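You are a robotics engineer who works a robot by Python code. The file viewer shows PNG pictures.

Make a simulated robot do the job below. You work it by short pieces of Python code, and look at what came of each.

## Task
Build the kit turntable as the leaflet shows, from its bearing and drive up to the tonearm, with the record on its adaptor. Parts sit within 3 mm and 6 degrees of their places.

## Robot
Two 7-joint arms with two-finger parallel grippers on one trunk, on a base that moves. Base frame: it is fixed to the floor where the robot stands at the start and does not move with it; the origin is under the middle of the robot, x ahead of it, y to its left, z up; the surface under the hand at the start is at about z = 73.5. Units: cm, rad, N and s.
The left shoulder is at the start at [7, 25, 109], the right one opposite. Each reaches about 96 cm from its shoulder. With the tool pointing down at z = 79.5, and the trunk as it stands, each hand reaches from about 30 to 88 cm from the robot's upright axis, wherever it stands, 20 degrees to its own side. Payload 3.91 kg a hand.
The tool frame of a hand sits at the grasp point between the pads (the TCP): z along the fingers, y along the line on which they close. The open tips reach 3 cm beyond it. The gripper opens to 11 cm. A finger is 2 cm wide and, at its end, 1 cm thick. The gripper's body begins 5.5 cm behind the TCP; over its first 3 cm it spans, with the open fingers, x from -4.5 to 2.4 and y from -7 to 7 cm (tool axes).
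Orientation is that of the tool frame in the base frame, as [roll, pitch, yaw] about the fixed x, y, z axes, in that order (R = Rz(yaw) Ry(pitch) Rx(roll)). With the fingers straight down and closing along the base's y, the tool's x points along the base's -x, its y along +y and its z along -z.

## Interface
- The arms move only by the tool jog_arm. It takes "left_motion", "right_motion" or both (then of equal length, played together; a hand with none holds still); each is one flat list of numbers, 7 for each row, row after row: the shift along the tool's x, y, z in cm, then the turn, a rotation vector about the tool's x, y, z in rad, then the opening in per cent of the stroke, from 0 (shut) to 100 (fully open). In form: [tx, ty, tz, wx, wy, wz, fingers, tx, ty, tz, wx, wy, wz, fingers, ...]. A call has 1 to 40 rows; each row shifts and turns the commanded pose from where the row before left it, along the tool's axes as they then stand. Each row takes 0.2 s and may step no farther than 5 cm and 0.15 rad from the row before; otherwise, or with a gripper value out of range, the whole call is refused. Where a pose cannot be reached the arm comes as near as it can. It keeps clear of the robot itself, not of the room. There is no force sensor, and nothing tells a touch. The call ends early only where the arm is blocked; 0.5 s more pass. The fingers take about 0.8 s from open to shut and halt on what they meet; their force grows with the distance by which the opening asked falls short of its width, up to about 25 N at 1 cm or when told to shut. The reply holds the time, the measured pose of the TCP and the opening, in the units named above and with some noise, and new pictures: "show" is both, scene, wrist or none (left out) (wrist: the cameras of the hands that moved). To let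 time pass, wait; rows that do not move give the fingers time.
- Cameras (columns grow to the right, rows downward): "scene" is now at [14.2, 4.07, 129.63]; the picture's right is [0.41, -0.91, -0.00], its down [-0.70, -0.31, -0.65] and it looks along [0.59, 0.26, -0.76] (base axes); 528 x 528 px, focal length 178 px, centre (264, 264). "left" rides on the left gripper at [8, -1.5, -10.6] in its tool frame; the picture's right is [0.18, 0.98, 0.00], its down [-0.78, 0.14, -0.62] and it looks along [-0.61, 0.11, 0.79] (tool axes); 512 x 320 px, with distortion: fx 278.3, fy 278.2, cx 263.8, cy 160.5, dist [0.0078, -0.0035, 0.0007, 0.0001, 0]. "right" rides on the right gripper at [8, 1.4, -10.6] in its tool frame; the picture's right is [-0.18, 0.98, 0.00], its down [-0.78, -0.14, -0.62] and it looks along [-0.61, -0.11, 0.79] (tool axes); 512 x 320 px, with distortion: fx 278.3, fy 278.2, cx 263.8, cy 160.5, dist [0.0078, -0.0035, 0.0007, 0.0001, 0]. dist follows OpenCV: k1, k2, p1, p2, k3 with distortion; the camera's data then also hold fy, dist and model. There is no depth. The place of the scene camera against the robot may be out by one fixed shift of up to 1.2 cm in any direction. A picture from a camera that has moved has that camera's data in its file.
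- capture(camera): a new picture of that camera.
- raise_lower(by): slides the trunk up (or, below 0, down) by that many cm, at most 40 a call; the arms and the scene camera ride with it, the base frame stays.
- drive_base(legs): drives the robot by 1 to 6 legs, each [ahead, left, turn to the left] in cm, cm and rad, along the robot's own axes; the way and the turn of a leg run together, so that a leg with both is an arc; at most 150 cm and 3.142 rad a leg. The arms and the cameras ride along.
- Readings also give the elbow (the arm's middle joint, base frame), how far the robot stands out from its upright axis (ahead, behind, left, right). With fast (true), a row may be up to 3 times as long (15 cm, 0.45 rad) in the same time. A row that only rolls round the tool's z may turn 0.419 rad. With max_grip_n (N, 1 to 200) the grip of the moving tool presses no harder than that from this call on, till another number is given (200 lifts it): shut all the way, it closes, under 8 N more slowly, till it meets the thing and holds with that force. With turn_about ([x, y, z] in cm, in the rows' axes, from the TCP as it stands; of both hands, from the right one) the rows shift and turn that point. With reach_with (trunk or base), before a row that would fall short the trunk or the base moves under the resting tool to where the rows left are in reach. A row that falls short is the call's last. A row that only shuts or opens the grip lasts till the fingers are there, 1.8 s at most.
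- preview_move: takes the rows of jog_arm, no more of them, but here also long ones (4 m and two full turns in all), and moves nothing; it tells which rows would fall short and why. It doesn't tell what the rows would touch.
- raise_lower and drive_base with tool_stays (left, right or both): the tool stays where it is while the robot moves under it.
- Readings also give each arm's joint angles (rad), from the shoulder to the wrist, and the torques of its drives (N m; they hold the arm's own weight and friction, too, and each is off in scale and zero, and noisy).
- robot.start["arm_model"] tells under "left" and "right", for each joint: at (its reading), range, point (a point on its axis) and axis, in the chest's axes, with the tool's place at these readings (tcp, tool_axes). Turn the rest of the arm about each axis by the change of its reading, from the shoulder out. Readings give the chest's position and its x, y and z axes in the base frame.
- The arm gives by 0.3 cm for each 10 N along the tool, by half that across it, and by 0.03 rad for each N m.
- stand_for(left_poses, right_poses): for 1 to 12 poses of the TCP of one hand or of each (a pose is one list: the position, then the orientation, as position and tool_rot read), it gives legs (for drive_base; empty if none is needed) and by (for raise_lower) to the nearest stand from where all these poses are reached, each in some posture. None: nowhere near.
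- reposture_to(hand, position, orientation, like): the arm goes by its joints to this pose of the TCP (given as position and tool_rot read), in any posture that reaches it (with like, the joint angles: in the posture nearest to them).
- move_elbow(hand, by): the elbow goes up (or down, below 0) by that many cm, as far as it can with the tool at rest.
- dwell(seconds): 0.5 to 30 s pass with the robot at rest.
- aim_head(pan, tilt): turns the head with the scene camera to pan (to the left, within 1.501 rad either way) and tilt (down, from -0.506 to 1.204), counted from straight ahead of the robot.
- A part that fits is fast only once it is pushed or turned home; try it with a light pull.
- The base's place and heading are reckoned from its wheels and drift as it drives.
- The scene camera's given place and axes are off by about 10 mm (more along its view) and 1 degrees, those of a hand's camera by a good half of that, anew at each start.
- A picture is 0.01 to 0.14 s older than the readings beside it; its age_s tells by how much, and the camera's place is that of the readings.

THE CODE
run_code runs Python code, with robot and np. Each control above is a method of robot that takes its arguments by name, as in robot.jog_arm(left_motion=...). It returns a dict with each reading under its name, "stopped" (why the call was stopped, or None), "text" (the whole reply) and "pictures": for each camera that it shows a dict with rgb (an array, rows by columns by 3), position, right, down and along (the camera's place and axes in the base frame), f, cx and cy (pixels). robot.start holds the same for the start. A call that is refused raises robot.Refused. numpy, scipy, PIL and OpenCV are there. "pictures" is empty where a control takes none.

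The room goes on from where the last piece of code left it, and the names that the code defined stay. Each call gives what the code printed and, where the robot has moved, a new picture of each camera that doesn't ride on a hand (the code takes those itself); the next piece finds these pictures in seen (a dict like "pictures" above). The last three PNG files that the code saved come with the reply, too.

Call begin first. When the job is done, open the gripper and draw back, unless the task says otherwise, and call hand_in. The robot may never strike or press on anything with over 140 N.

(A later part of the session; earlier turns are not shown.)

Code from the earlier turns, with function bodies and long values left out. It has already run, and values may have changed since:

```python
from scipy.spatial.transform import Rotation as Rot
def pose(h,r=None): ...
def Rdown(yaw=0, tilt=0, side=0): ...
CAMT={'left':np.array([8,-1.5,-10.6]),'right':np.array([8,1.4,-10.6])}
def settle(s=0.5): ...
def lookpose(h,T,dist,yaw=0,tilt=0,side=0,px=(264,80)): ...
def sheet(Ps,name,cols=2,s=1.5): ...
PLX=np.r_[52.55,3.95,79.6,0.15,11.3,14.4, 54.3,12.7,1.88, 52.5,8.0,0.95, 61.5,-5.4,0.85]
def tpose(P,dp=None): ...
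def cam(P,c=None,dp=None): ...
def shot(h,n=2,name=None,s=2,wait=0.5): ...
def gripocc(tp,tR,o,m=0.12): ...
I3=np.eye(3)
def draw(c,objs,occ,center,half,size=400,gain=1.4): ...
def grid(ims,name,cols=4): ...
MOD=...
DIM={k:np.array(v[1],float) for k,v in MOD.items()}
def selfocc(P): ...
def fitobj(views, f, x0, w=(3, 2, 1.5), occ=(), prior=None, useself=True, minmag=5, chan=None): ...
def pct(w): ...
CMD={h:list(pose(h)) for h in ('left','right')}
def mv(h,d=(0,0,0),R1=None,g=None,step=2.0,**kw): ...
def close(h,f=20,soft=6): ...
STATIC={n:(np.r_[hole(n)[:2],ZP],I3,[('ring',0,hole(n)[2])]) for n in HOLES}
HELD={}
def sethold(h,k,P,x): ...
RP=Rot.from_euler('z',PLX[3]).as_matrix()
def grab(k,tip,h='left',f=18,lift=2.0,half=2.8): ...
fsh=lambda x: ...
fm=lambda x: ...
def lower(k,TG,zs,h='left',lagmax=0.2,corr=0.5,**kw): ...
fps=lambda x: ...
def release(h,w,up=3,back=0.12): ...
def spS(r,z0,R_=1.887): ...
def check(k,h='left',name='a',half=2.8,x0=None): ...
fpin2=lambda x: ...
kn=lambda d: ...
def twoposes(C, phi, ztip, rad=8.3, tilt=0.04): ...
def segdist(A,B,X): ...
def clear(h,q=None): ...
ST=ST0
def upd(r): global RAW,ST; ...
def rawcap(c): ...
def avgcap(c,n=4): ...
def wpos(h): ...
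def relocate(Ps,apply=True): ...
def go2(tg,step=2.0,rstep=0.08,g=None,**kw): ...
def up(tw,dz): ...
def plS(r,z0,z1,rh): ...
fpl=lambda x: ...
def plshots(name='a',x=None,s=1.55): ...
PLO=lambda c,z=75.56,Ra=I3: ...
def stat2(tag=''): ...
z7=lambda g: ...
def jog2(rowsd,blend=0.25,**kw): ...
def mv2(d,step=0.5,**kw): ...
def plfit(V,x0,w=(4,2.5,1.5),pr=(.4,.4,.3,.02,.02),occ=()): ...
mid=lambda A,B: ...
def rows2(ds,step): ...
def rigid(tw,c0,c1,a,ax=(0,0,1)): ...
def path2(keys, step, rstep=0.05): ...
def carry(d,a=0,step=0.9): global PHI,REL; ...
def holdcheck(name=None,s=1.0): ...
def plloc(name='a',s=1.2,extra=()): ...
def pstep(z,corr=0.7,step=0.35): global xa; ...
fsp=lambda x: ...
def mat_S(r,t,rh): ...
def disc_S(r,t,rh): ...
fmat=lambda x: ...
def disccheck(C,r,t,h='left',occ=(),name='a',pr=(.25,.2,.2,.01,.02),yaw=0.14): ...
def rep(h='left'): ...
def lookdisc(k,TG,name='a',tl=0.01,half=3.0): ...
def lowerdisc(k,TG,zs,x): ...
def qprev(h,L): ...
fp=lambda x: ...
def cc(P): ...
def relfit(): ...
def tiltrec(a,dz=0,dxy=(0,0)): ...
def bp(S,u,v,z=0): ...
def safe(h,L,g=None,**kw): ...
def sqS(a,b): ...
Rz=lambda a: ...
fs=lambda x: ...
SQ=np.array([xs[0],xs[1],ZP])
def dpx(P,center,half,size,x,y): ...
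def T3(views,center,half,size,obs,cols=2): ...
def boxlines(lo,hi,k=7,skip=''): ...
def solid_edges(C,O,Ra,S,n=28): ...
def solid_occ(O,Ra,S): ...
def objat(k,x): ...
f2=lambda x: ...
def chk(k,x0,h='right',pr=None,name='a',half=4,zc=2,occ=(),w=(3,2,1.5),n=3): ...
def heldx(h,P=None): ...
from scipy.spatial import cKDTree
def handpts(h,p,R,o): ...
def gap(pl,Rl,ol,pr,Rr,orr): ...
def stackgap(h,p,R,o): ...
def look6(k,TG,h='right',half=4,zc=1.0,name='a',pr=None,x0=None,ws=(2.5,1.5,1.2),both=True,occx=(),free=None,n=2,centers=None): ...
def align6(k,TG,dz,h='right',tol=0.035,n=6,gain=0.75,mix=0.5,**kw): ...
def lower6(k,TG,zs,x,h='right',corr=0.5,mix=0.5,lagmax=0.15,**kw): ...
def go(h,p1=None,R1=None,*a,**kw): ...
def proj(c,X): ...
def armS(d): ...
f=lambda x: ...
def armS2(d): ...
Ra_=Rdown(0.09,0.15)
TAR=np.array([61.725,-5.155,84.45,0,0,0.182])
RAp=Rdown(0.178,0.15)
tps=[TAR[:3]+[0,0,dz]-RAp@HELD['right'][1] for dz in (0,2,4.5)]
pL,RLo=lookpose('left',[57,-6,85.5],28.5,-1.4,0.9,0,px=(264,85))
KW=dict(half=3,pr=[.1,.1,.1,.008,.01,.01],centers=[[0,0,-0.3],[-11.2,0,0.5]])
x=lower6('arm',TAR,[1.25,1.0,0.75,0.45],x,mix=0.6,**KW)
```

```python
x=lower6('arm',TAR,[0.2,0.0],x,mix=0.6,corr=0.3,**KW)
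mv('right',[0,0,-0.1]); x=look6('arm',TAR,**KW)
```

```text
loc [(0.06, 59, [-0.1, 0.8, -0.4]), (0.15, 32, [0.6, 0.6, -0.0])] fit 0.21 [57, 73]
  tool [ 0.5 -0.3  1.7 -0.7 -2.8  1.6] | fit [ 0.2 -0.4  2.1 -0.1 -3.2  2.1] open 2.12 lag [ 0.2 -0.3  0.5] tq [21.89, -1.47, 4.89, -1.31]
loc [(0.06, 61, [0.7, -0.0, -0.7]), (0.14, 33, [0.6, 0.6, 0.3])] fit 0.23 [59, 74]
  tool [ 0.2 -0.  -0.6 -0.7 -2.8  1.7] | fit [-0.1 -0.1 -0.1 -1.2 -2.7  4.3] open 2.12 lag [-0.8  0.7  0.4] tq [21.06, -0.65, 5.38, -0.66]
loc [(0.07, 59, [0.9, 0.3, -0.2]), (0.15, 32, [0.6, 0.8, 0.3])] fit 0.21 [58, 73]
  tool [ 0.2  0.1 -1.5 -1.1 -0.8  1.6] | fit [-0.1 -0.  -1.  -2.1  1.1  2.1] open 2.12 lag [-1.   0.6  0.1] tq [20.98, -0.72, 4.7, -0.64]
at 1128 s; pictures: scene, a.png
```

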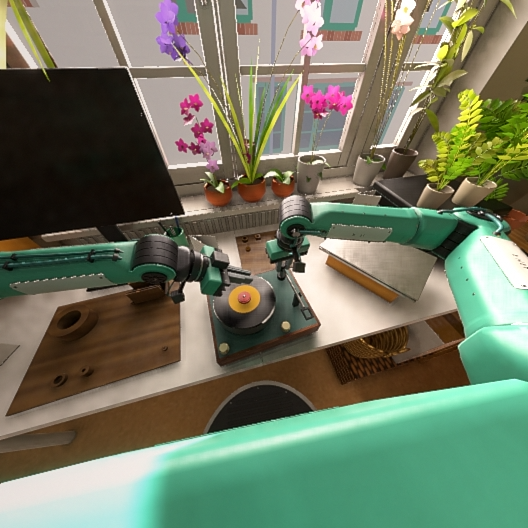

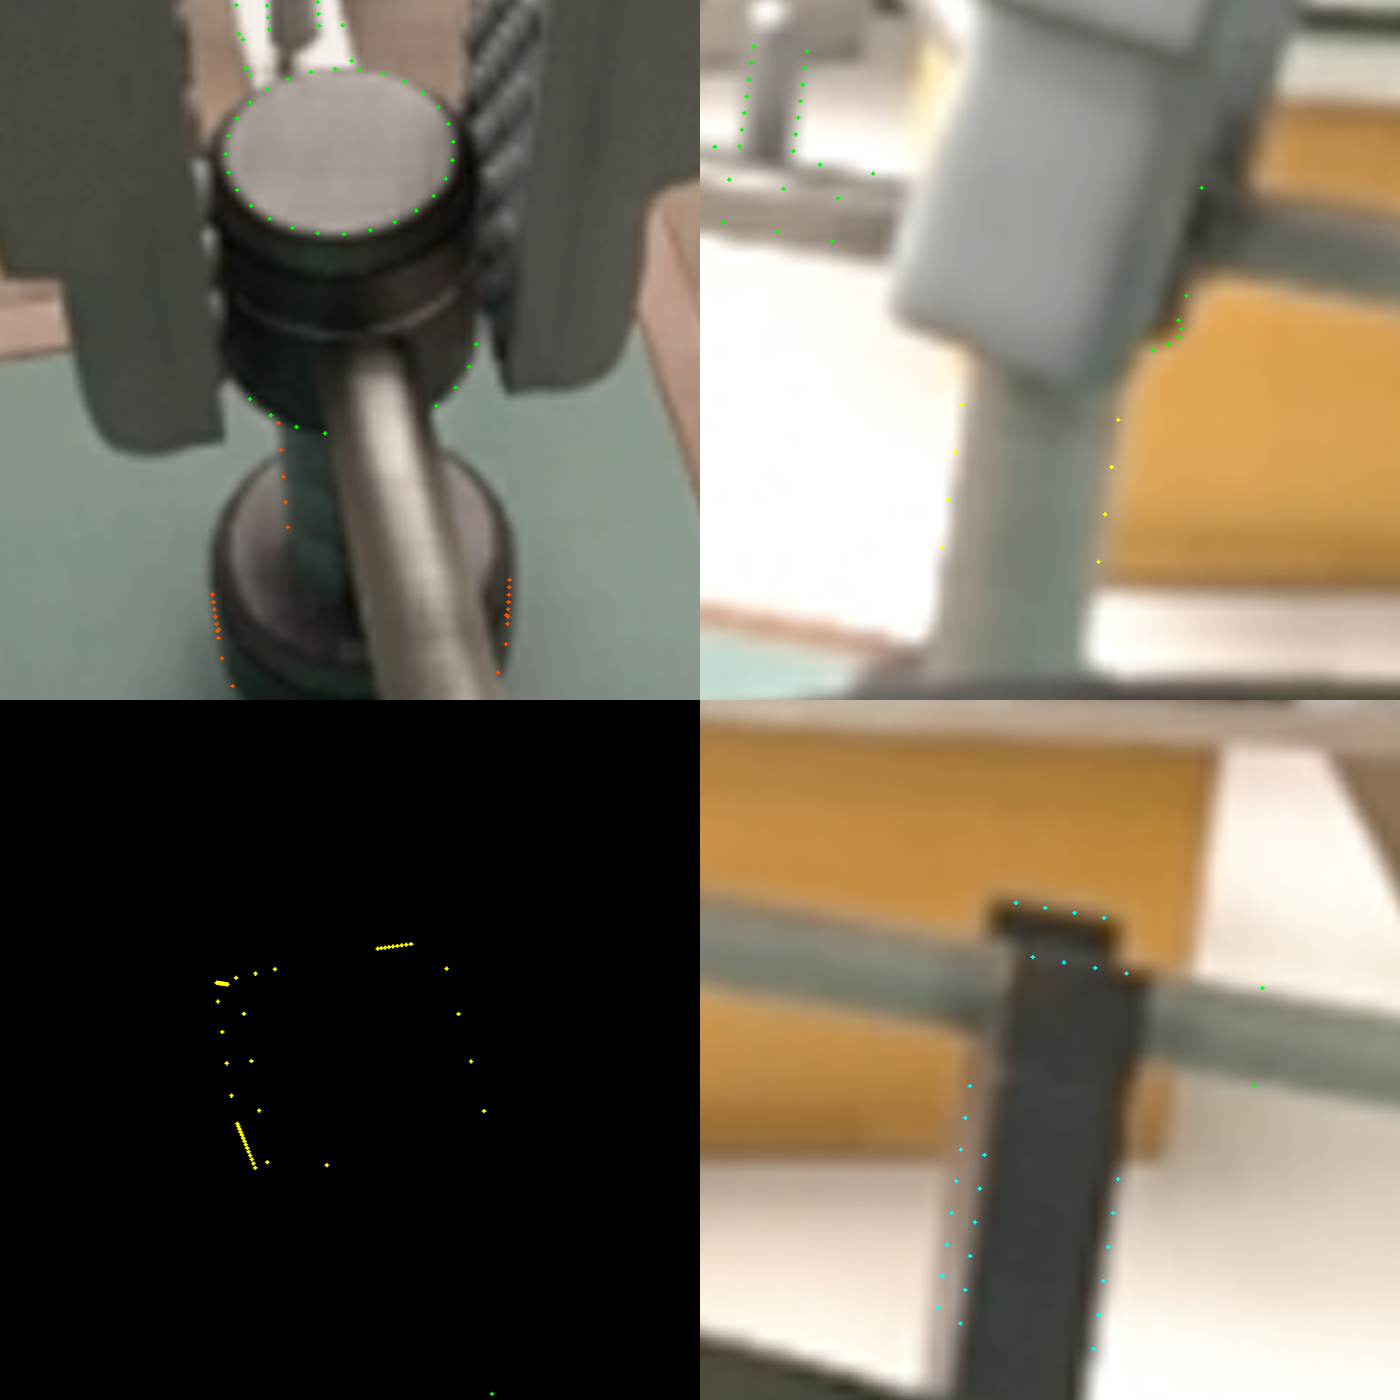

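```python
mv('right',[0,0,-0.13]); x=look6('arm',TAR,**KW)
release('right',3.8,up=4.0,back=0.12)
x=look6('arm',TAR,x0=x,n=4,half=3,pr=[.1,.1,.1,.03,.01,.01],centers=[[0,0,0.3],[-13.5,0,0.5]]); ARMX=x.copy(); print(x)
```

```text
loc [(0.05, 58, [1.2, 0.4, -0.6]), (0.21, 37, [0.5, 0.9, 0.4])] fit 0.2 [58, 76]
  tool [ 0.6  0.1 -2.  -3.2 -1.2  1.4] | fit [-0.2  0.  -1.1 -3.6  2.2  1. ] open 2.12 lag [-1.   0.5  1.3] tq [19.48, -1.52, 3.86, -0.58]
loc [(0.1, 71, [1.3, 1.1, -0.5]), (0.17, 33, [0.7, 1.0, 0.4])] fit 0.19 [74, 117]
  tool [-0.2  0.  -1.1 -3.6  2.2  1. ] | fit [-0.3  0.3 -0.6 -0.4 -0.3  1.8] open 3.83 lag [-0.1  0.3 -0.4] tq [20.84, -0.66, 4.87, -1.37]
[61.695 -5.13  84.391 -0.    -0.     0.184]
at 1133 s; pictures: scene, a.png
```

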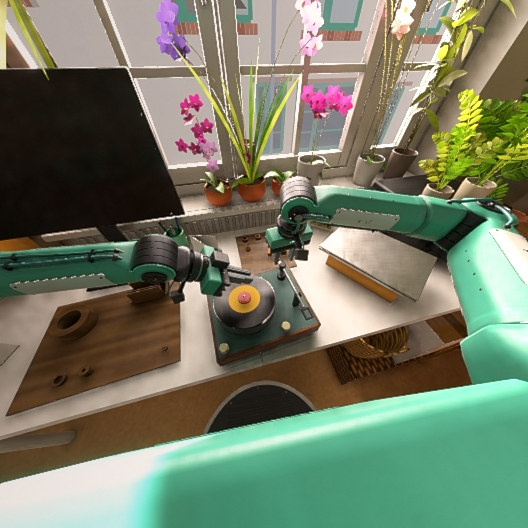

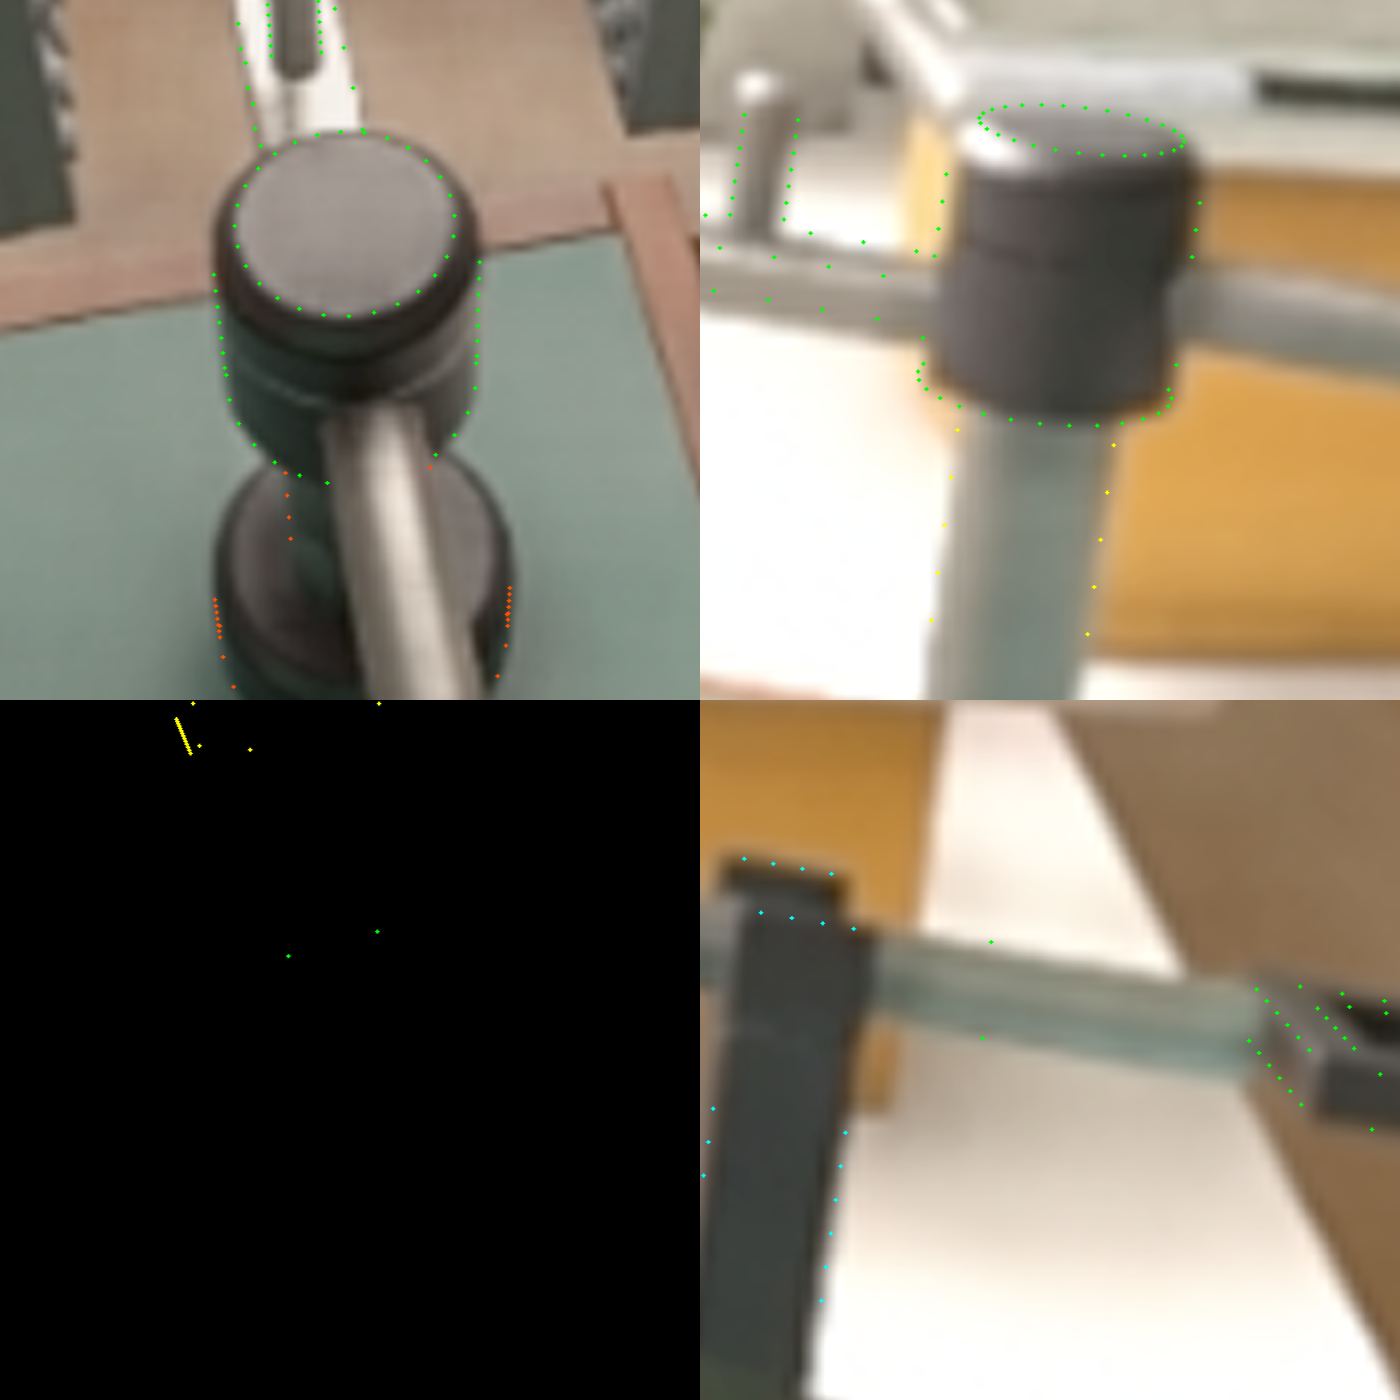

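```python
mv('right',[0,0,2]); safe('left',[([53,18,98],Rdown(-1.3,0.6))])
safe('right',[([74,-5,94],Rdown(0,0.1))],g=pct(8),max_grip_n=25)
CC=np.array([77.85,-4.2,75.5]); CP=[]
for yw,tl,d,row in [(0,0.1,20,100),(0.75,0.45,19,85),(-0.9,0.5,19,85),(-1.6,0.75,18.5,80),(-2.3,0.4,19,85)]:
    p,R=lookpose('right',CC,d,yw,tl,0,px=(264,row)); q=handpts('right',p,R,8); m=q[:,0]<69
    print(yw,p.round(1),'lowest',q[:,2].min().round(1),'x',q[:,0].min().round(1),q[:,0].max().round(1),'y',q[:,1].min().round(1),q[:,1].max().round(1),'lowest over plinth',q[m][:,2].min().round(1) if m.any() else None,qprev('right',[(p+[0,0,3],R),(p,R)])[:60]); CP.append((p,R))
```

```text
0 [76.6 -4.1 82.8] lowest 79.8 x 64.7 80.7 y -11.1 2.9 lowest over plinth 90.1 every row is in reach
0.75 [76.2 -5.9 82.1] lowest 78.9 x 62.8 82.2 y -18.6 0.4 lowest over plinth 85.0 every row is in reach
-0.9 [76.1 -2.2 82. ] lowest 78.8 x 63.5 82.4 y -7.6 12.1 lowest over plinth 84.2 every row is in reach
-1.6 [77.8 -0.6 81.2] lowest 78.3 x 70.8 85.0 y -3.6 16.8 lowest over plinth None every row is in reach
-2.3 [79.1 -2.6 82.2] lowest 79.0 x 72.5 91.4 y -8.8 10.6 lowest over plinth None every row is in reach
at 1136 s; pictures: scene
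```

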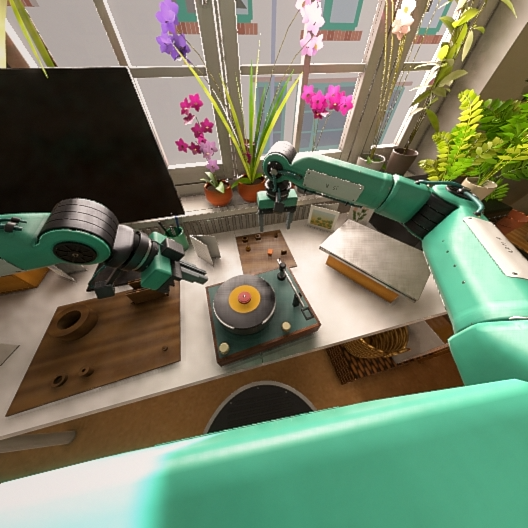

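```python
from scipy.spatial.transform import Slerp
def boxpts(O,Ra,lo,hi,s=0.6): return np.array(O)+np.stack(np.meshgrid(*[np.linspace(a,b,max(2,int((b-a)/s)+1)) for a,b in zip(lo,hi)]),-1).reshape(-1,3)@Ra.T
def cylpts(O,r,z0,z1):
    q=boxpts([0,0,0],I3,[-r,-r,z0],[r,r,z1]); return np.array([O[0],O[1],0])+q[np.hypot(q[:,0],q[:,1])<=r+0.01]
Ram=Rz(ARMX[5])
ENV=np.vstack([boxpts(PLX[:3],RP,[-12,-15,-5.5],[12,15,0]),cylpts([52.67,7.87],9.1,80,84.7),cylpts([52.67,7.87],1.9,84.5,85.9),cylpts([61.7,-5.14],1.5,79.6,86.7),
  boxpts(ARMX[:3],Ram,[-18.5,-1.15,0.4],[4,1.15,1.4]),boxpts(ARMX[:3],Ram,[1.6,-1.1,0.8],[4,1.1,2.3]),boxpts(SQ,RP,[-0.6,-0.9,0],[0.6,0.9,6.3]),cylpts([41.05,14.57],1.2,79.6,81.5),cylpts([44.1,-2.5],1.2,79.6,81.5),
  boxpts([79,20,73.5],I3,[-7,-5,0],[7,5,12],1.0),boxpts([97,0,73.5],I3,[0,-30,0],[1,30,25],1.0)])
ENVT=cKDTree(ENV)
def pathgap(h,L,o):
    p0,R0=CMD[h]; m=99; oh='left' if h=='right' else 'right'; OT=cKDTree(handpts(oh,*pose(oh),ST[oh+'_opening'])); mo=99
    for p,R in L:
        p=np.array(p,float); sl=Slerp([0,1],Rot.from_matrix([R0,R]))
        for t in np.linspace(0,1,9)[1:]:
            q=handpts(h,p0+(p-p0)*t,sl(t).as_matrix(),o)[::3]; m=min(m,ENVT.query(q)[0].min()); mo=min(mo,OT.query(q)[0].min())
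        p0,R0=p,R
    return round(float(m),1),round(float(mo),1)
def safe2(h,L,o=None,margin=2.5,**kw):
    g=pathgap(h,L,max(o or 0,ST[h+'_opening']))
    if g[0]<margin or g[1]<2.5: raise RuntimeError('too close %s'%(g,))
    safe(h,L,g=None if o is None else pct(o),**kw); return g
CV=[]
for yw,tl,d,row in [(0,0.05,20,100),(0.7,0.2,19,100),(-0.9,0.25,19,100),(-1.6,0.6,18.5,80),(-2.2,0.3,19,90)]:
    p,R=lookpose('right',CC,d,yw,tl,0,px=(264,row)); p0,R0=CMD['right']
    try: print(safe2('right',[(np.r_[p0[:2],max(p0[2],87)],R0),(p+[0,0,5],R),(p,R)],o=8))
    except RuntimeError as e: print(yw,str(e)[:150]); continue
    CV.append(shot('right',4))
grid([draw(cam(P),[],[],CC,2.5,600,gain=1.5) for P in CV],'a',3)
```

```text
(4.0, 20.1)
(4.3, 20.1)
(3.6, 14.8)
-1.6 too close (0.9, 14.0)
(4.1, 14.8)
at 1153 s; pictures: scene, a.png
```

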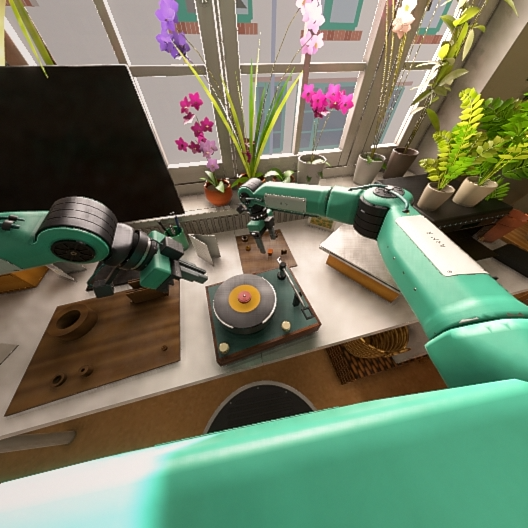

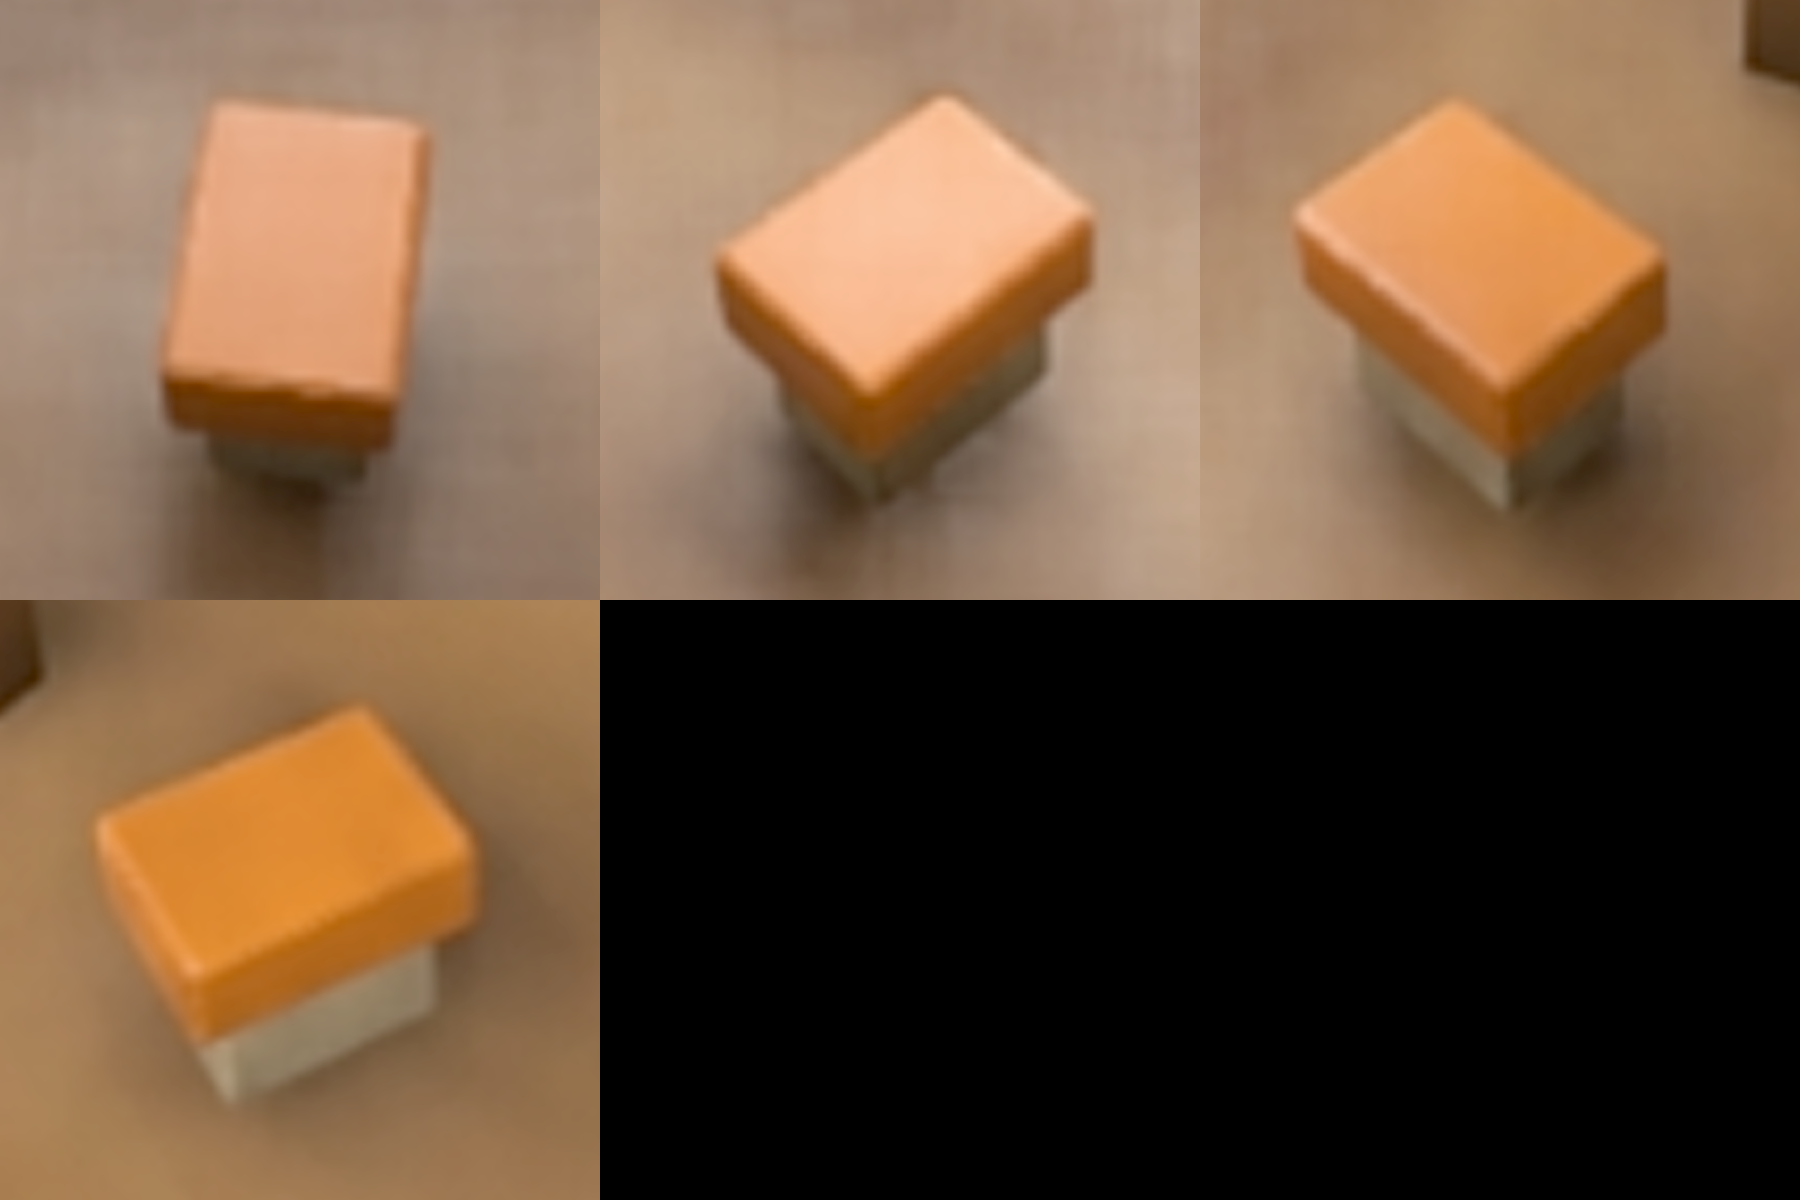

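```python
for n,obs in dict(A=[(163,372),(718,262),(1505,392),(476,850)],B=[(400,398),(873,398),(1665,260),(360,705)],C=[(218,100),(945,95),(1297,212),(198,975)],Abot=[(1508,458),(472,915),(167,422),(727,322)],plugA=[(1510,508),(435,1003),(212,468),(785,410)]).items():
    print(n,*T3(CV,CC,2.5,600,obs,3))
```

```text
A [77.02 -2.98 76.25] [0.   0.04 0.08 0.06]
B [76.5  -4.76 76.25] [0.02 0.04 0.12 0.09]
C [79.4  -3.74 76.3 ] [0.02 0.03 0.07 0.06]
Abot [77.02 -2.98 75.43] [0.09 0.08 0.03 0.03]
plugA [77.2  -3.32 74.17] [0.12 0.07 0.07 0.04]
at 1153 s; pictures: none, as the robot has not moved
```

```python
MOD['cart']=(lambda d:[('box',[-d[0],-d[1],0],[d[0],d[1],d[2]],(8,6,3),'t'),('box',[-d[3],-d[4],-d[5]],[d[3],d[4],0],(7,5,5),'t')]+boxlines([-d[0]+0.03,-d[1]+0.03,0],[d[0]-0.03,d[1]-0.03,d[2]+0.0],(8,6,3),'vb'),)
f=lambda x:(x[:3],Rz(x[3]),MOD['cart'][0](x[4:]))
x=fitobj(CV,f,[77.95,-4.25,75.43,-0.3,1.27,0.93,0.83,1.06,0.7,1.26],w=(3,2,1.5),prior=[.2,.2,.1,.1]+[.1]*6); print(x,fitobj.info)
CAX=np.r_[x[:3],0,0,x[3]]; DIM['cart']=x[4:].copy()
grid([draw(cam(P),[f(x)],[],CC,2.5,500,gain=1.5) for P in CV],'a',4)
HS=ARMX[:3]+Ram@[DIM['arm'][5],0,DIM['arm'][8]]; print('headshell',HS)
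for yw,tl in [(0.184,0),(0.184,-0.15),(0.184,0.15),(0.184-np.pi/2,0)]:
    R=Rdown(yw,tl); print(yw,tl,qprev('right',[([75,-4,94],Rdown(-0.3,0)),(HS+[0,0,9],R),(HS+[0,0,3.1],R)])[:200])
```

```text
[77.973 -4.203 75.336 -0.297  1.277  0.9    0.952  0.939  0.731  1.21 ] {'med': 0.28226607987419006, 'n': [50, 62, 59, 44], 'sd': array([0.006, 0.005, 0.032, 0.006, 0.006, 0.005, 0.033, 0.01 , 0.012, 0.044])}
headshell [45.06  -8.222 85.497]
0.184 0 every row is in reach
0.184 -0.15 every row is in reach
0.184 0.15 right hand would fall short: row 12, 13 (row 12: joint 4 at its end (1 is at the shoulder); short by 1.6 cm and 0.035 rad; the last pose is in reach with the trunk moved by 10.0 cm; with reach_with th
-1.3867963267948966 0 every row is in reach
at 1153 s; pictures: scene, a.png
```

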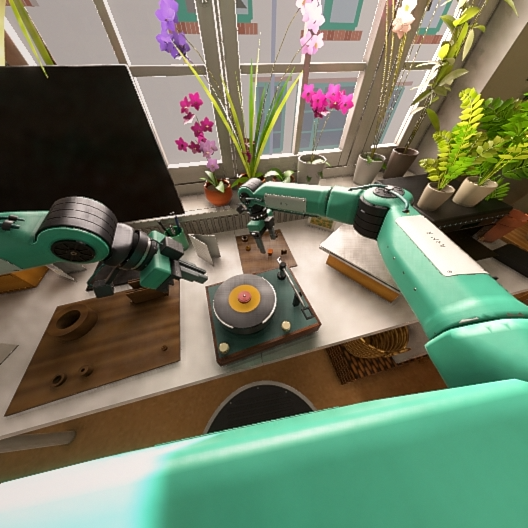

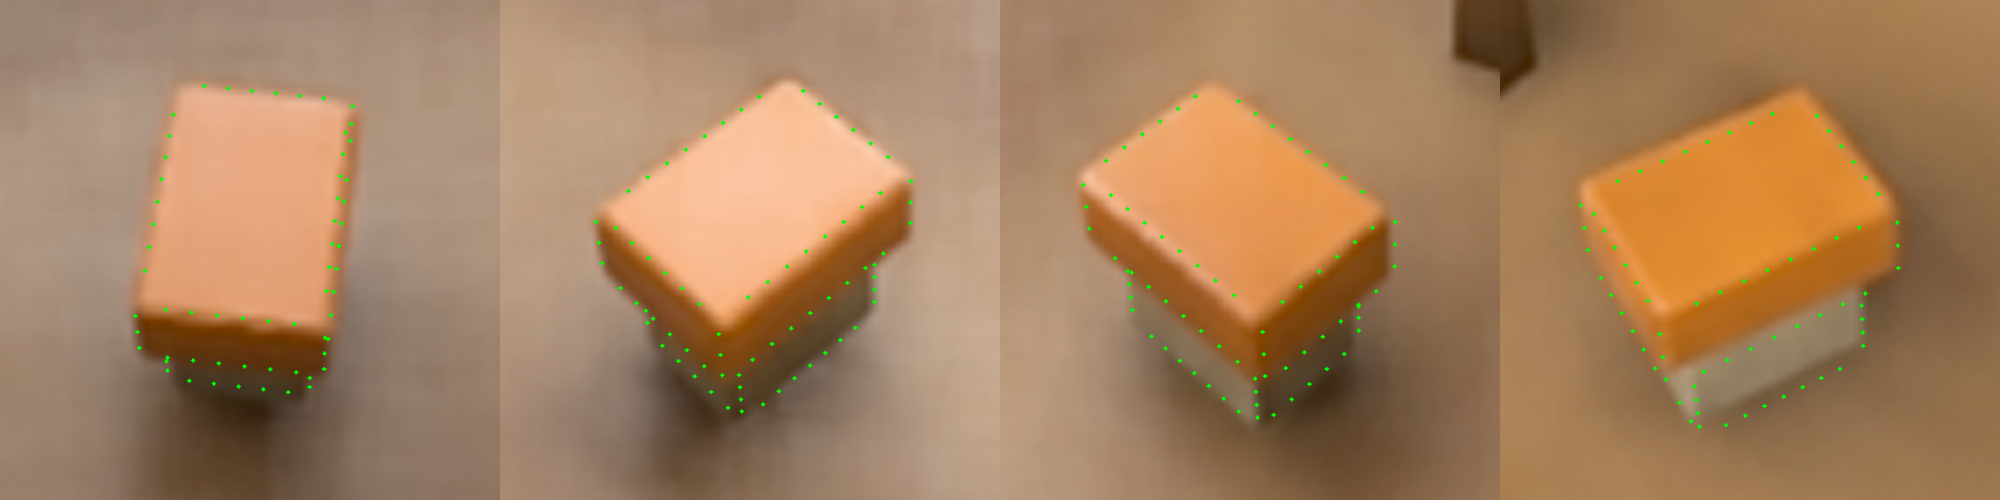

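```python
DIM['cart']=np.array([1.31,0.93,0.87,1.03,0.68,1.25]); CAX[2]=75.42
Rc=Rdown(-0.297,-0.04); G=np.r_[CAX[:2],75.42+0.17]-3*Rc[:,2]; print(G)
p0,R0=CMD['right']
print(safe2('right',[(np.r_[p0[:2],88],R0),(G+[0,0,9],Rc),(G+[0,0,3],Rc)],o=3.6)); go('right',G+[0,0,1.6],Rc,step=0.6)
PRC=[.15,.15,.02,.003,.003,.03]
x=chk('cart',CAX,zc=0,half=3,pr=PRC)
```

```text
[78.088 -4.238 78.588]
(4.1, 18.4)
cart [78.009 -4.273 75.413  0.     0.001 -0.284] origin in tool [-0.129  0.021  4.722] z axis in tool [ 0.038  0.003 -0.999] x axis [-0.999  0.012 -0.038] med 0.23 [46] open 3.61 lag [-0.3 -0.6 -0.7]
at 1160 s; pictures: scene, a.png
```

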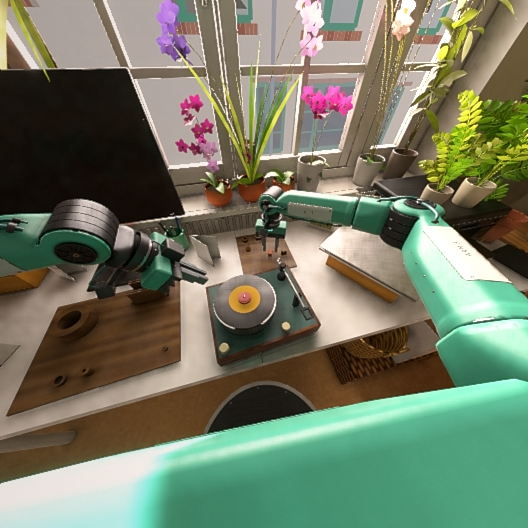

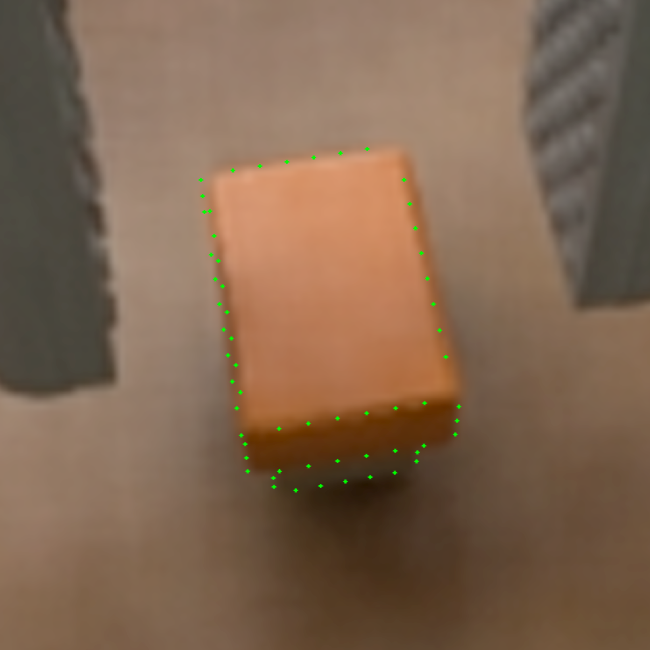

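```python
go('right',G+[0.03,0,0.03],Rdown(-0.288,-0.04),step=0.5)
x=chk('cart',x,zc=0,half=3,pr=PRC); ims=[chk.im]
tp,tR=tpose(chk.P); d=tR.T@(x[:3]-tp); print('d',d)
if abs(d[1])>0.06 or abs(d[2]-3.17)>0.07: mv('right',(tR[:,1]*d[1]+tR[:,2]*(d[2]-3.17))*0.8)
close('right',15,soft=3)
x=chk('cart',x,zc=0,half=3,pr=PRC); ims.append(chk.im); sethold('right','cart',chk.P,x)
mv('right',[0,0,2.5],step=0.4)
settle(0.5); x0=heldx('right'); print(x0)
x=chk('cart',x0,zc=0,half=3,pr=[.1,.1,.03,.01,.01,.02]); ims.append(chk.im); grid(ims,'a',3)
```

```text
cart [78.047 -4.25  75.408 -0.     0.001 -0.295] origin in tool [-0.14   0.023  3.138] z axis in tool [ 0.041  0.003 -0.999] x axis [-0.999 -0.007 -0.041] med 0.17 [48] open 3.61 lag [-0.8 -0.2 -0.5]
d [-0.14   0.023  3.138]
closed 1.87 1.82
cart [77.998 -4.191 75.407 -0.     0.001 -0.278] origin in tool [-0.111  0.038  3.126] z axis in tool [ 0.041 -0.003 -0.999] x axis [-0.999  0.011 -0.041] med 0.15 [33] open 1.82 lag [-1.   0.4 -0.6]
held [-0.111  0.038  3.126]
[78.111 -4.089 77.952 -0.     0.001 -0.278]
cart [78.159 -4.126 77.947 -0.004  0.002 -0.274] origin in tool [-0.12  0.03  3.13] z axis in tool [ 0.041  0.001 -0.999] x axis [-0.999  0.014 -0.041] med 0.14 [41] open 1.82 lag [ 0.6  1.1 -0.2]
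at 1169 s; pictures: scene, a.png
```

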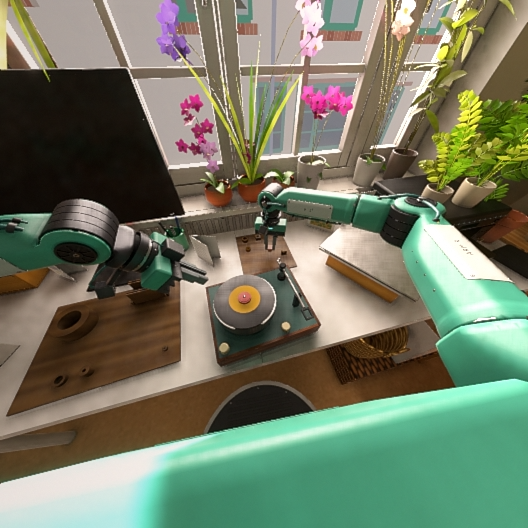

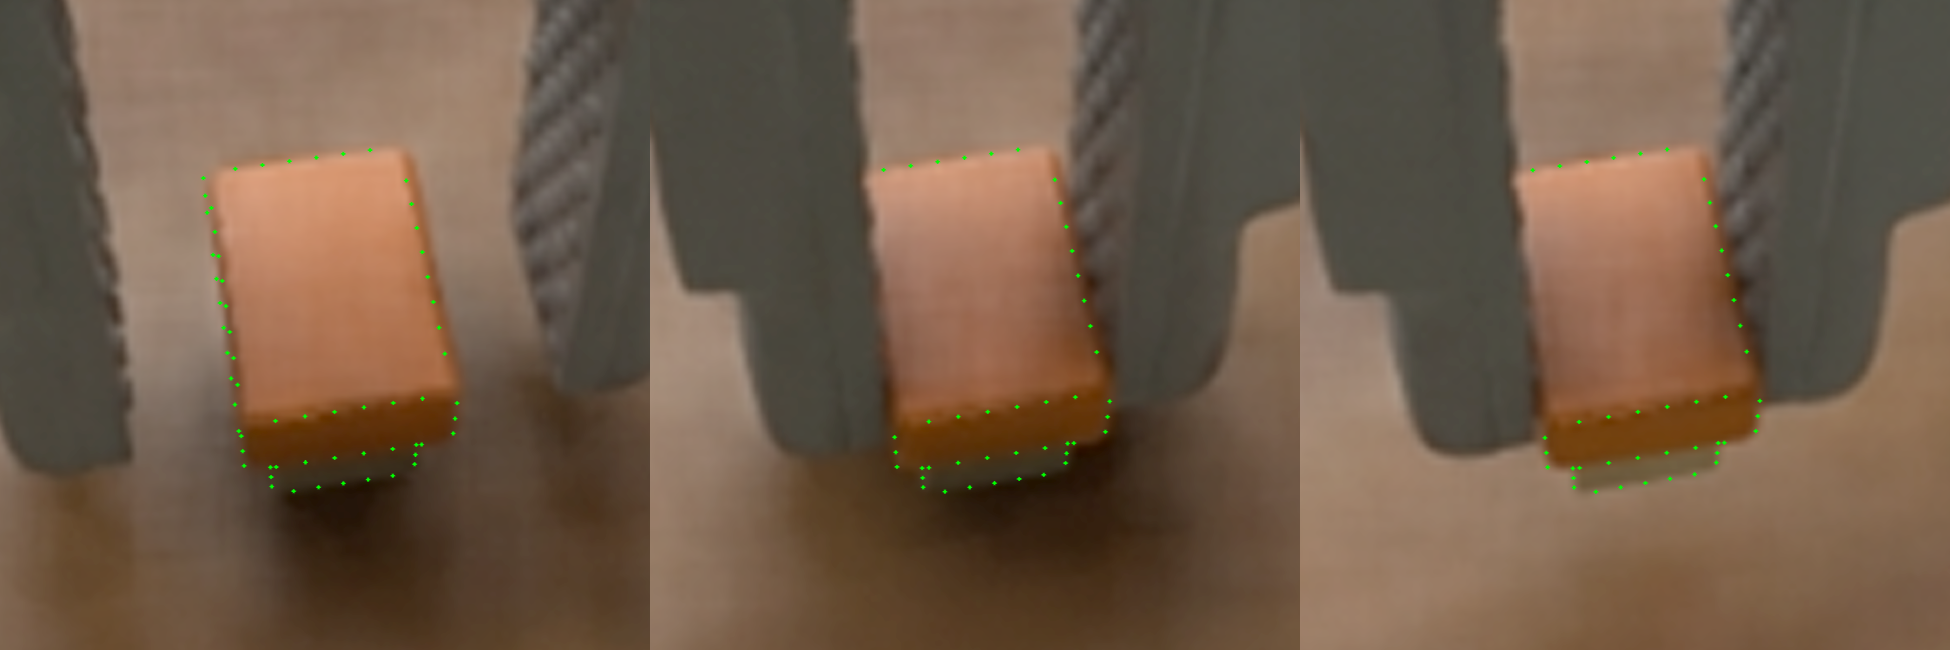

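```python
RCp=Rdown(0.178,-0.04); tps=[HS+[0,0,dz]-RCp@HELD['right'][1] for dz in (0,2,4.5)]; print(tps)
for yw,tl,d,row in [(-1.4,0.75,27,85),(-1.7,0.75,27,85),(-1.9,0.7,27,85),(-1.7,0.6,28,100)]:
    p,R=lookpose('left',HS+[0,0,0.5],d,yw,tl,0,px=(264,row))
    print(yw,tl,p.round(1),(p+R@CAMT['left']).round(1),'gap',[round(float(gap(p,R,1,q,RCp,2)),1) for q in tps],pathgap('left',[(p+[0,5,2],R),(p,R)],1),qprev('left',[(p+[0,5,2],R),(p,R)])[:70])
L=[([77,-5,96],CMD['right'][1]),(tps[2]+[5,0,2.5],RCp),(tps[2],RCp)]; print(pathgap('right',L,2),qprev('right',L+[(tps[0],RCp)]))
```

```text
[array([45.081, -8.257, 88.624]), array([45.081, -8.257, 90.624]), array([45.081, -8.257, 93.124])]
-1.4 0.75 [42.8  3.  94.9] [39.1 15.6 97.2] gap [1.8, 3.0, 4.7] (8.0, 20.1) left hand would fall short: row 2, 3 (row 2: joint 4 at its end (1 is 
-1.7 0.75 [46.2  3.1 94.9] [46.4 16.3 97.2] gap [1.0, 2.3, 3.8] (8.0, 16.8) every row is in reach
-1.9 0.7 [48.2  2.3 95.5] [51.  15.  98.4] gap [0.3, 1.4, 2.8] (8.5, 13.9) every row is in reach
-1.7 0.6 [45.9  3.3 95.9] [ 46.   15.9 100.1] gap [1.2, 2.1, 3.2] (8.8, 17.4) every row is in reach
(4.3, 16.1) every row is in reach
at 1169 s; pictures: scene
```

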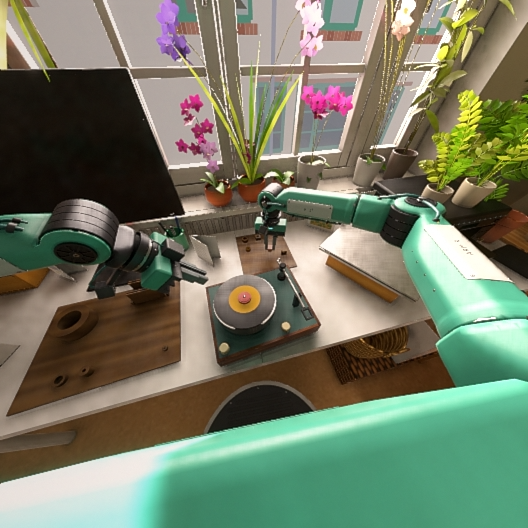

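```python
pL,RLo=lookpose('left',HS+[0,0,0.5],30,-1.75,0.8,0,px=(264,85)); g=[round(float(gap(pL,RLo,1,q,RCp,2)),1) for q in tps]; print(pL,g); assert min(g)>3
safe2('right',L); print(safe2('left',[(pL+[0,5,2],RLo),(pL,RLo)],o=1)); rep('left'); rep('right')
TC_=np.r_[HS,0,0,0.184]
ARMOCC=solid_occ(*objat('arm',ARMX))
x=look6('cart',TC_,zc=-2,half=4.5,n=4,free=[0,1,2,3,4,5],occx=ARMOCC); xc=x.copy()
V=look6.V; tp,tR=tpose(V[0]); socc=gripocc(tp,tR,V[0]['open']+0.06,0.1)+solid_occ(*objat('cart',x))+solid_occ(*STATIC['rest'])
def frameS(d):
    a,b,tf,ai,bi=d
    return boxlines([-a,-b,-tf],[a,b,0],(8,7,1),'v')+boxlines([-ai,-bi,-tf],[ai,bi,0],(7,6,1),'v')+[('obox',[-a,bi,-tf],[a,b,0]),('obox',[-a,-b,-tf],[a,-bi,0]),('obox',[-a,-b,-tf],[-ai,b,0]),('obox',[ai,-b,-tf],[a,b,0])]
ff=lambda x:(x[:3],Rz(x[3]),frameS(x[4:]))
xf=fitobj(V,ff,np.r_[HS,0.184,1.56,1.15,0.42,1.118,0.758],w=(2.5,1.5,1.2),occ=socc,prior=[.15,.15,.1,.01,.03,.03,.05,.03,.03]); print(xf,fitobj.info)
grid([draw(cam(Q),[objat('cart',xc),ff(xf)],socc[:-3]+selfocc(Q),HS+[0,0,2],4,700) for Q in V],'a',2); sheet(V,'b',cols=2,s=1.8)
```

```text
[47.099  6.261 95.454] [3.6, 4.1, 5.7]
(7.9, 5.6)
[47.2  6.3 95.5] elbow [ 50.  57. 109.] [1.564, 0.686, -1.595, 2.334, 1.653, -0.759, -0.152] leaflet [23.4 23.4] open 0.97
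[45.  -8.3 93.1] elbow [ 46. -45. 111.] [1.592, 0.831, -1.499, 2.478, -1.459, 1.614, -1.667] leaflet [ 87.4 101. ] open 1.82
dims [1.25  0.91  0.995 1.042 0.671 1.119]
loc [(0.13, 120, [0.6, -0.5, -1.2]), (0.12, 137, [-0.9, -0.1, 0.4])] fit 0.15 [41, 36]
  tool [ 0.1 -0.5 43.5  6.7 -1.6  5.8] | fit [-0.7 -0.8 44.7  8.8 -5.1  4.4] open 1.82 lag [-0.9 -0.5 -0.3] tq [17.12, -1.85, 2.75, -1.97]
[45.012 -8.183 85.608  0.183  1.58   1.152  0.468  1.128  0.748] {'med': 0.2646238598196851, 'n': [45, 68], 'sd': array([0.01 , 0.009, 0.018, 0.008, 0.012, 0.01 , 0.022, 0.014, 0.012])}
at 1177 s; pictures: scene, a.png, b.png
```

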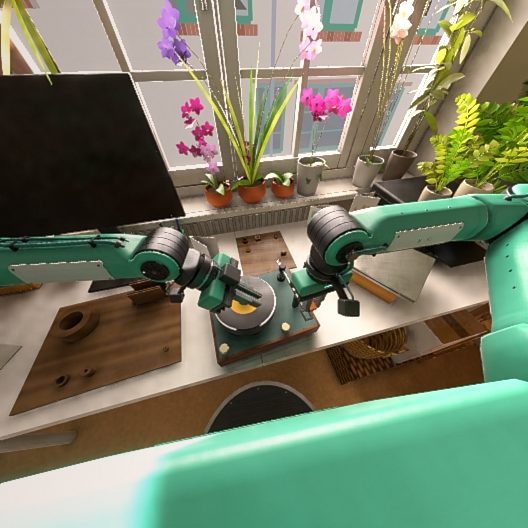

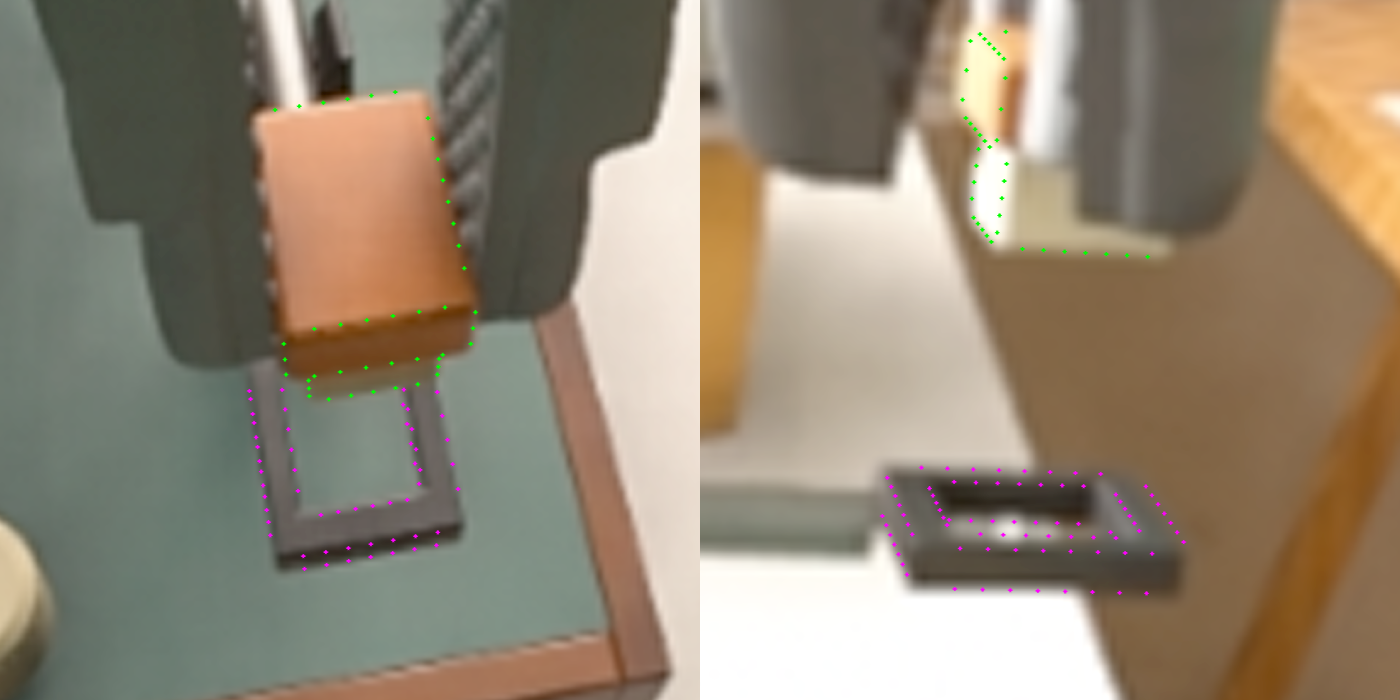

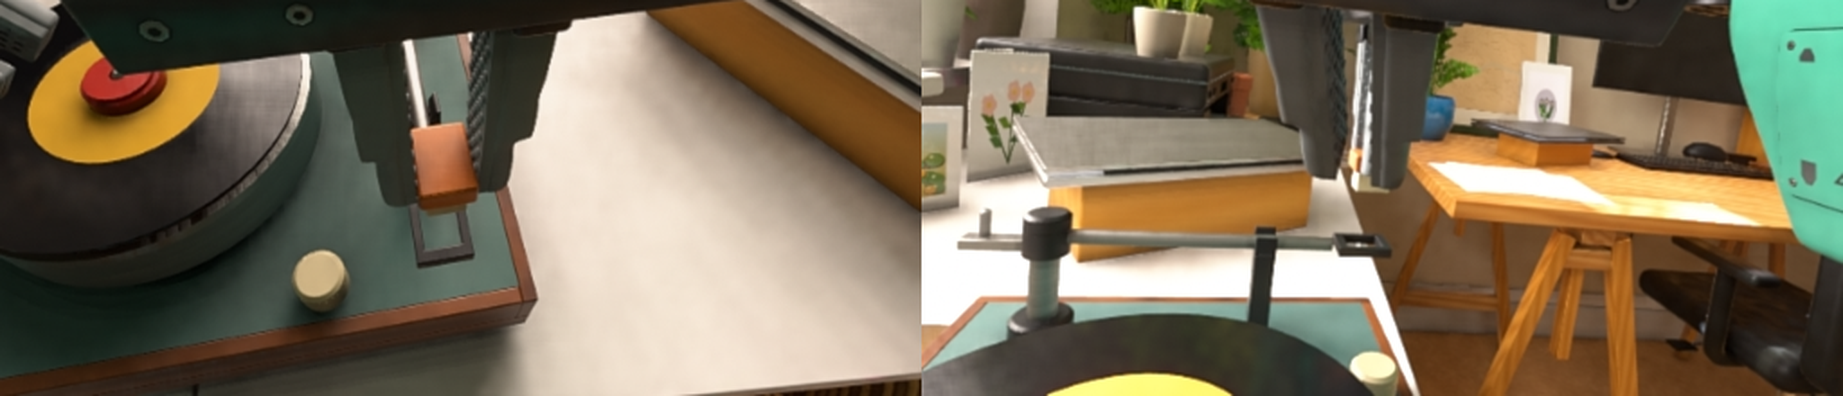

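```python
sethold('right','cart',V[0],xc)
FR=ff(xf); STATIC['frame']=FR
TC_=np.r_[xf[:3],0,0,xf[3]]
ARMOCC=solid_occ(ARMX[:3],Ram,[s for s in MOD['arm'][0](DIM['arm']) if not(s[0]=='obox' and s[1][0]<-10)])
e=TC_[:3]-xc[:3]; mv('right',[e[0],e[1],e[2]+1.6],step=0.6)
KW=dict(zc=-0.8,half=2.6,occx=ARMOCC,pr=[.07,.07,.07,.008,.008,.01])
x=align6('cart',TC_,1.5,mix=0.6,**KW)
```

```text
held [-0.026  0.027  3.002]
loc [(0.17, 134, [0.4, -0.4, -0.9]), (0.14, 183, [-0.9, -0.1, 0.4])] fit 0.16 [39, 35]
  tool [-0.3  0.1 17.1  8.5 -5.3  5.4] | fit [-0.2  0.1 17.   8.3 -5.9  6.2] open 1.82 lag [-0.9 -0.4  0.4] tq [17.86, -0.75, 3.29, -1.3]
loc [(0.17, 134, [-0.1, -0.5, -1.5]), (0.15, 181, [-0.9, -0.1, 0.4])] fit 0.15 [40, 36]
  tool [ 0.5 -0.2 15.6  8.7 -5.2  5.5] | fit [ 0.7 -0.2 15.3 10.3 -5.2  5.1] open 1.82 lag [ 0.2 -0.6  1.2] tq [17.08, -1.05, 3.56, -1.11]
loc [(0.15, 136, [-0.7, -0.8, -1.1]), (0.14, 178, [-0.9, -0.1, 0.4])] fit 0.14 [41, 34]
  tool [-0.4 -0.2 15.7  8.6 -5.1  5.5] | fit [-0.3 -0.2 15.5  9.4 -5.7  6.7] open 1.82 lag [ 0.3 -0.5  0.8] tq [17.6, -1.8, 2.46, -1.28]
loc [(0.15, 133, [-0.9, -0.4, -0.5]), (0.15, 179, [-0.9, -0.0, 0.5])] fit 0.16 [41, 33]
  tool [-0.5 -0.2 14.9  8.7 -5.1  5.5] | fit [-0.4 -0.2 14.9 10.  -6.7  5.8] open 1.82 lag [ 0.2 -1.  -0.5] tq [17.49, -1.21, 2.97, -0.65]
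loc [(0.16, 135, [-0.9, -0.4, -0.5]), (0.14, 178, [-0.9, -0.1, 0.4])] fit 0.14 [41, 34]
  tool [-0.5 -0.3 15.   8.7 -5.1  5.6] | fit [-0.4 -0.3 14.9 10.6 -6.6  6.4] open 1.82 lag [-0.1 -1.2 -0.4] tq [17.27, -1.91, 3.3, -1.32]
loc [(0.15, 129, [0.1, -0.7, -0.8]), (0.14, 171, [-0.9, 0.1, 0.6])] fit 0.2 [38, 33]
  tool [ 0.7  0.5 13.9  8.4 -5.2  5.4] | fit [ 0.5  0.5 14.3  8.5 -5.1  6.9] open 1.82 lag [-0.3 -0.3 -1.3] tq [17.02, -1.42, 2.63, -1.16]
at 1183 s; pictures: scene, a.png
```

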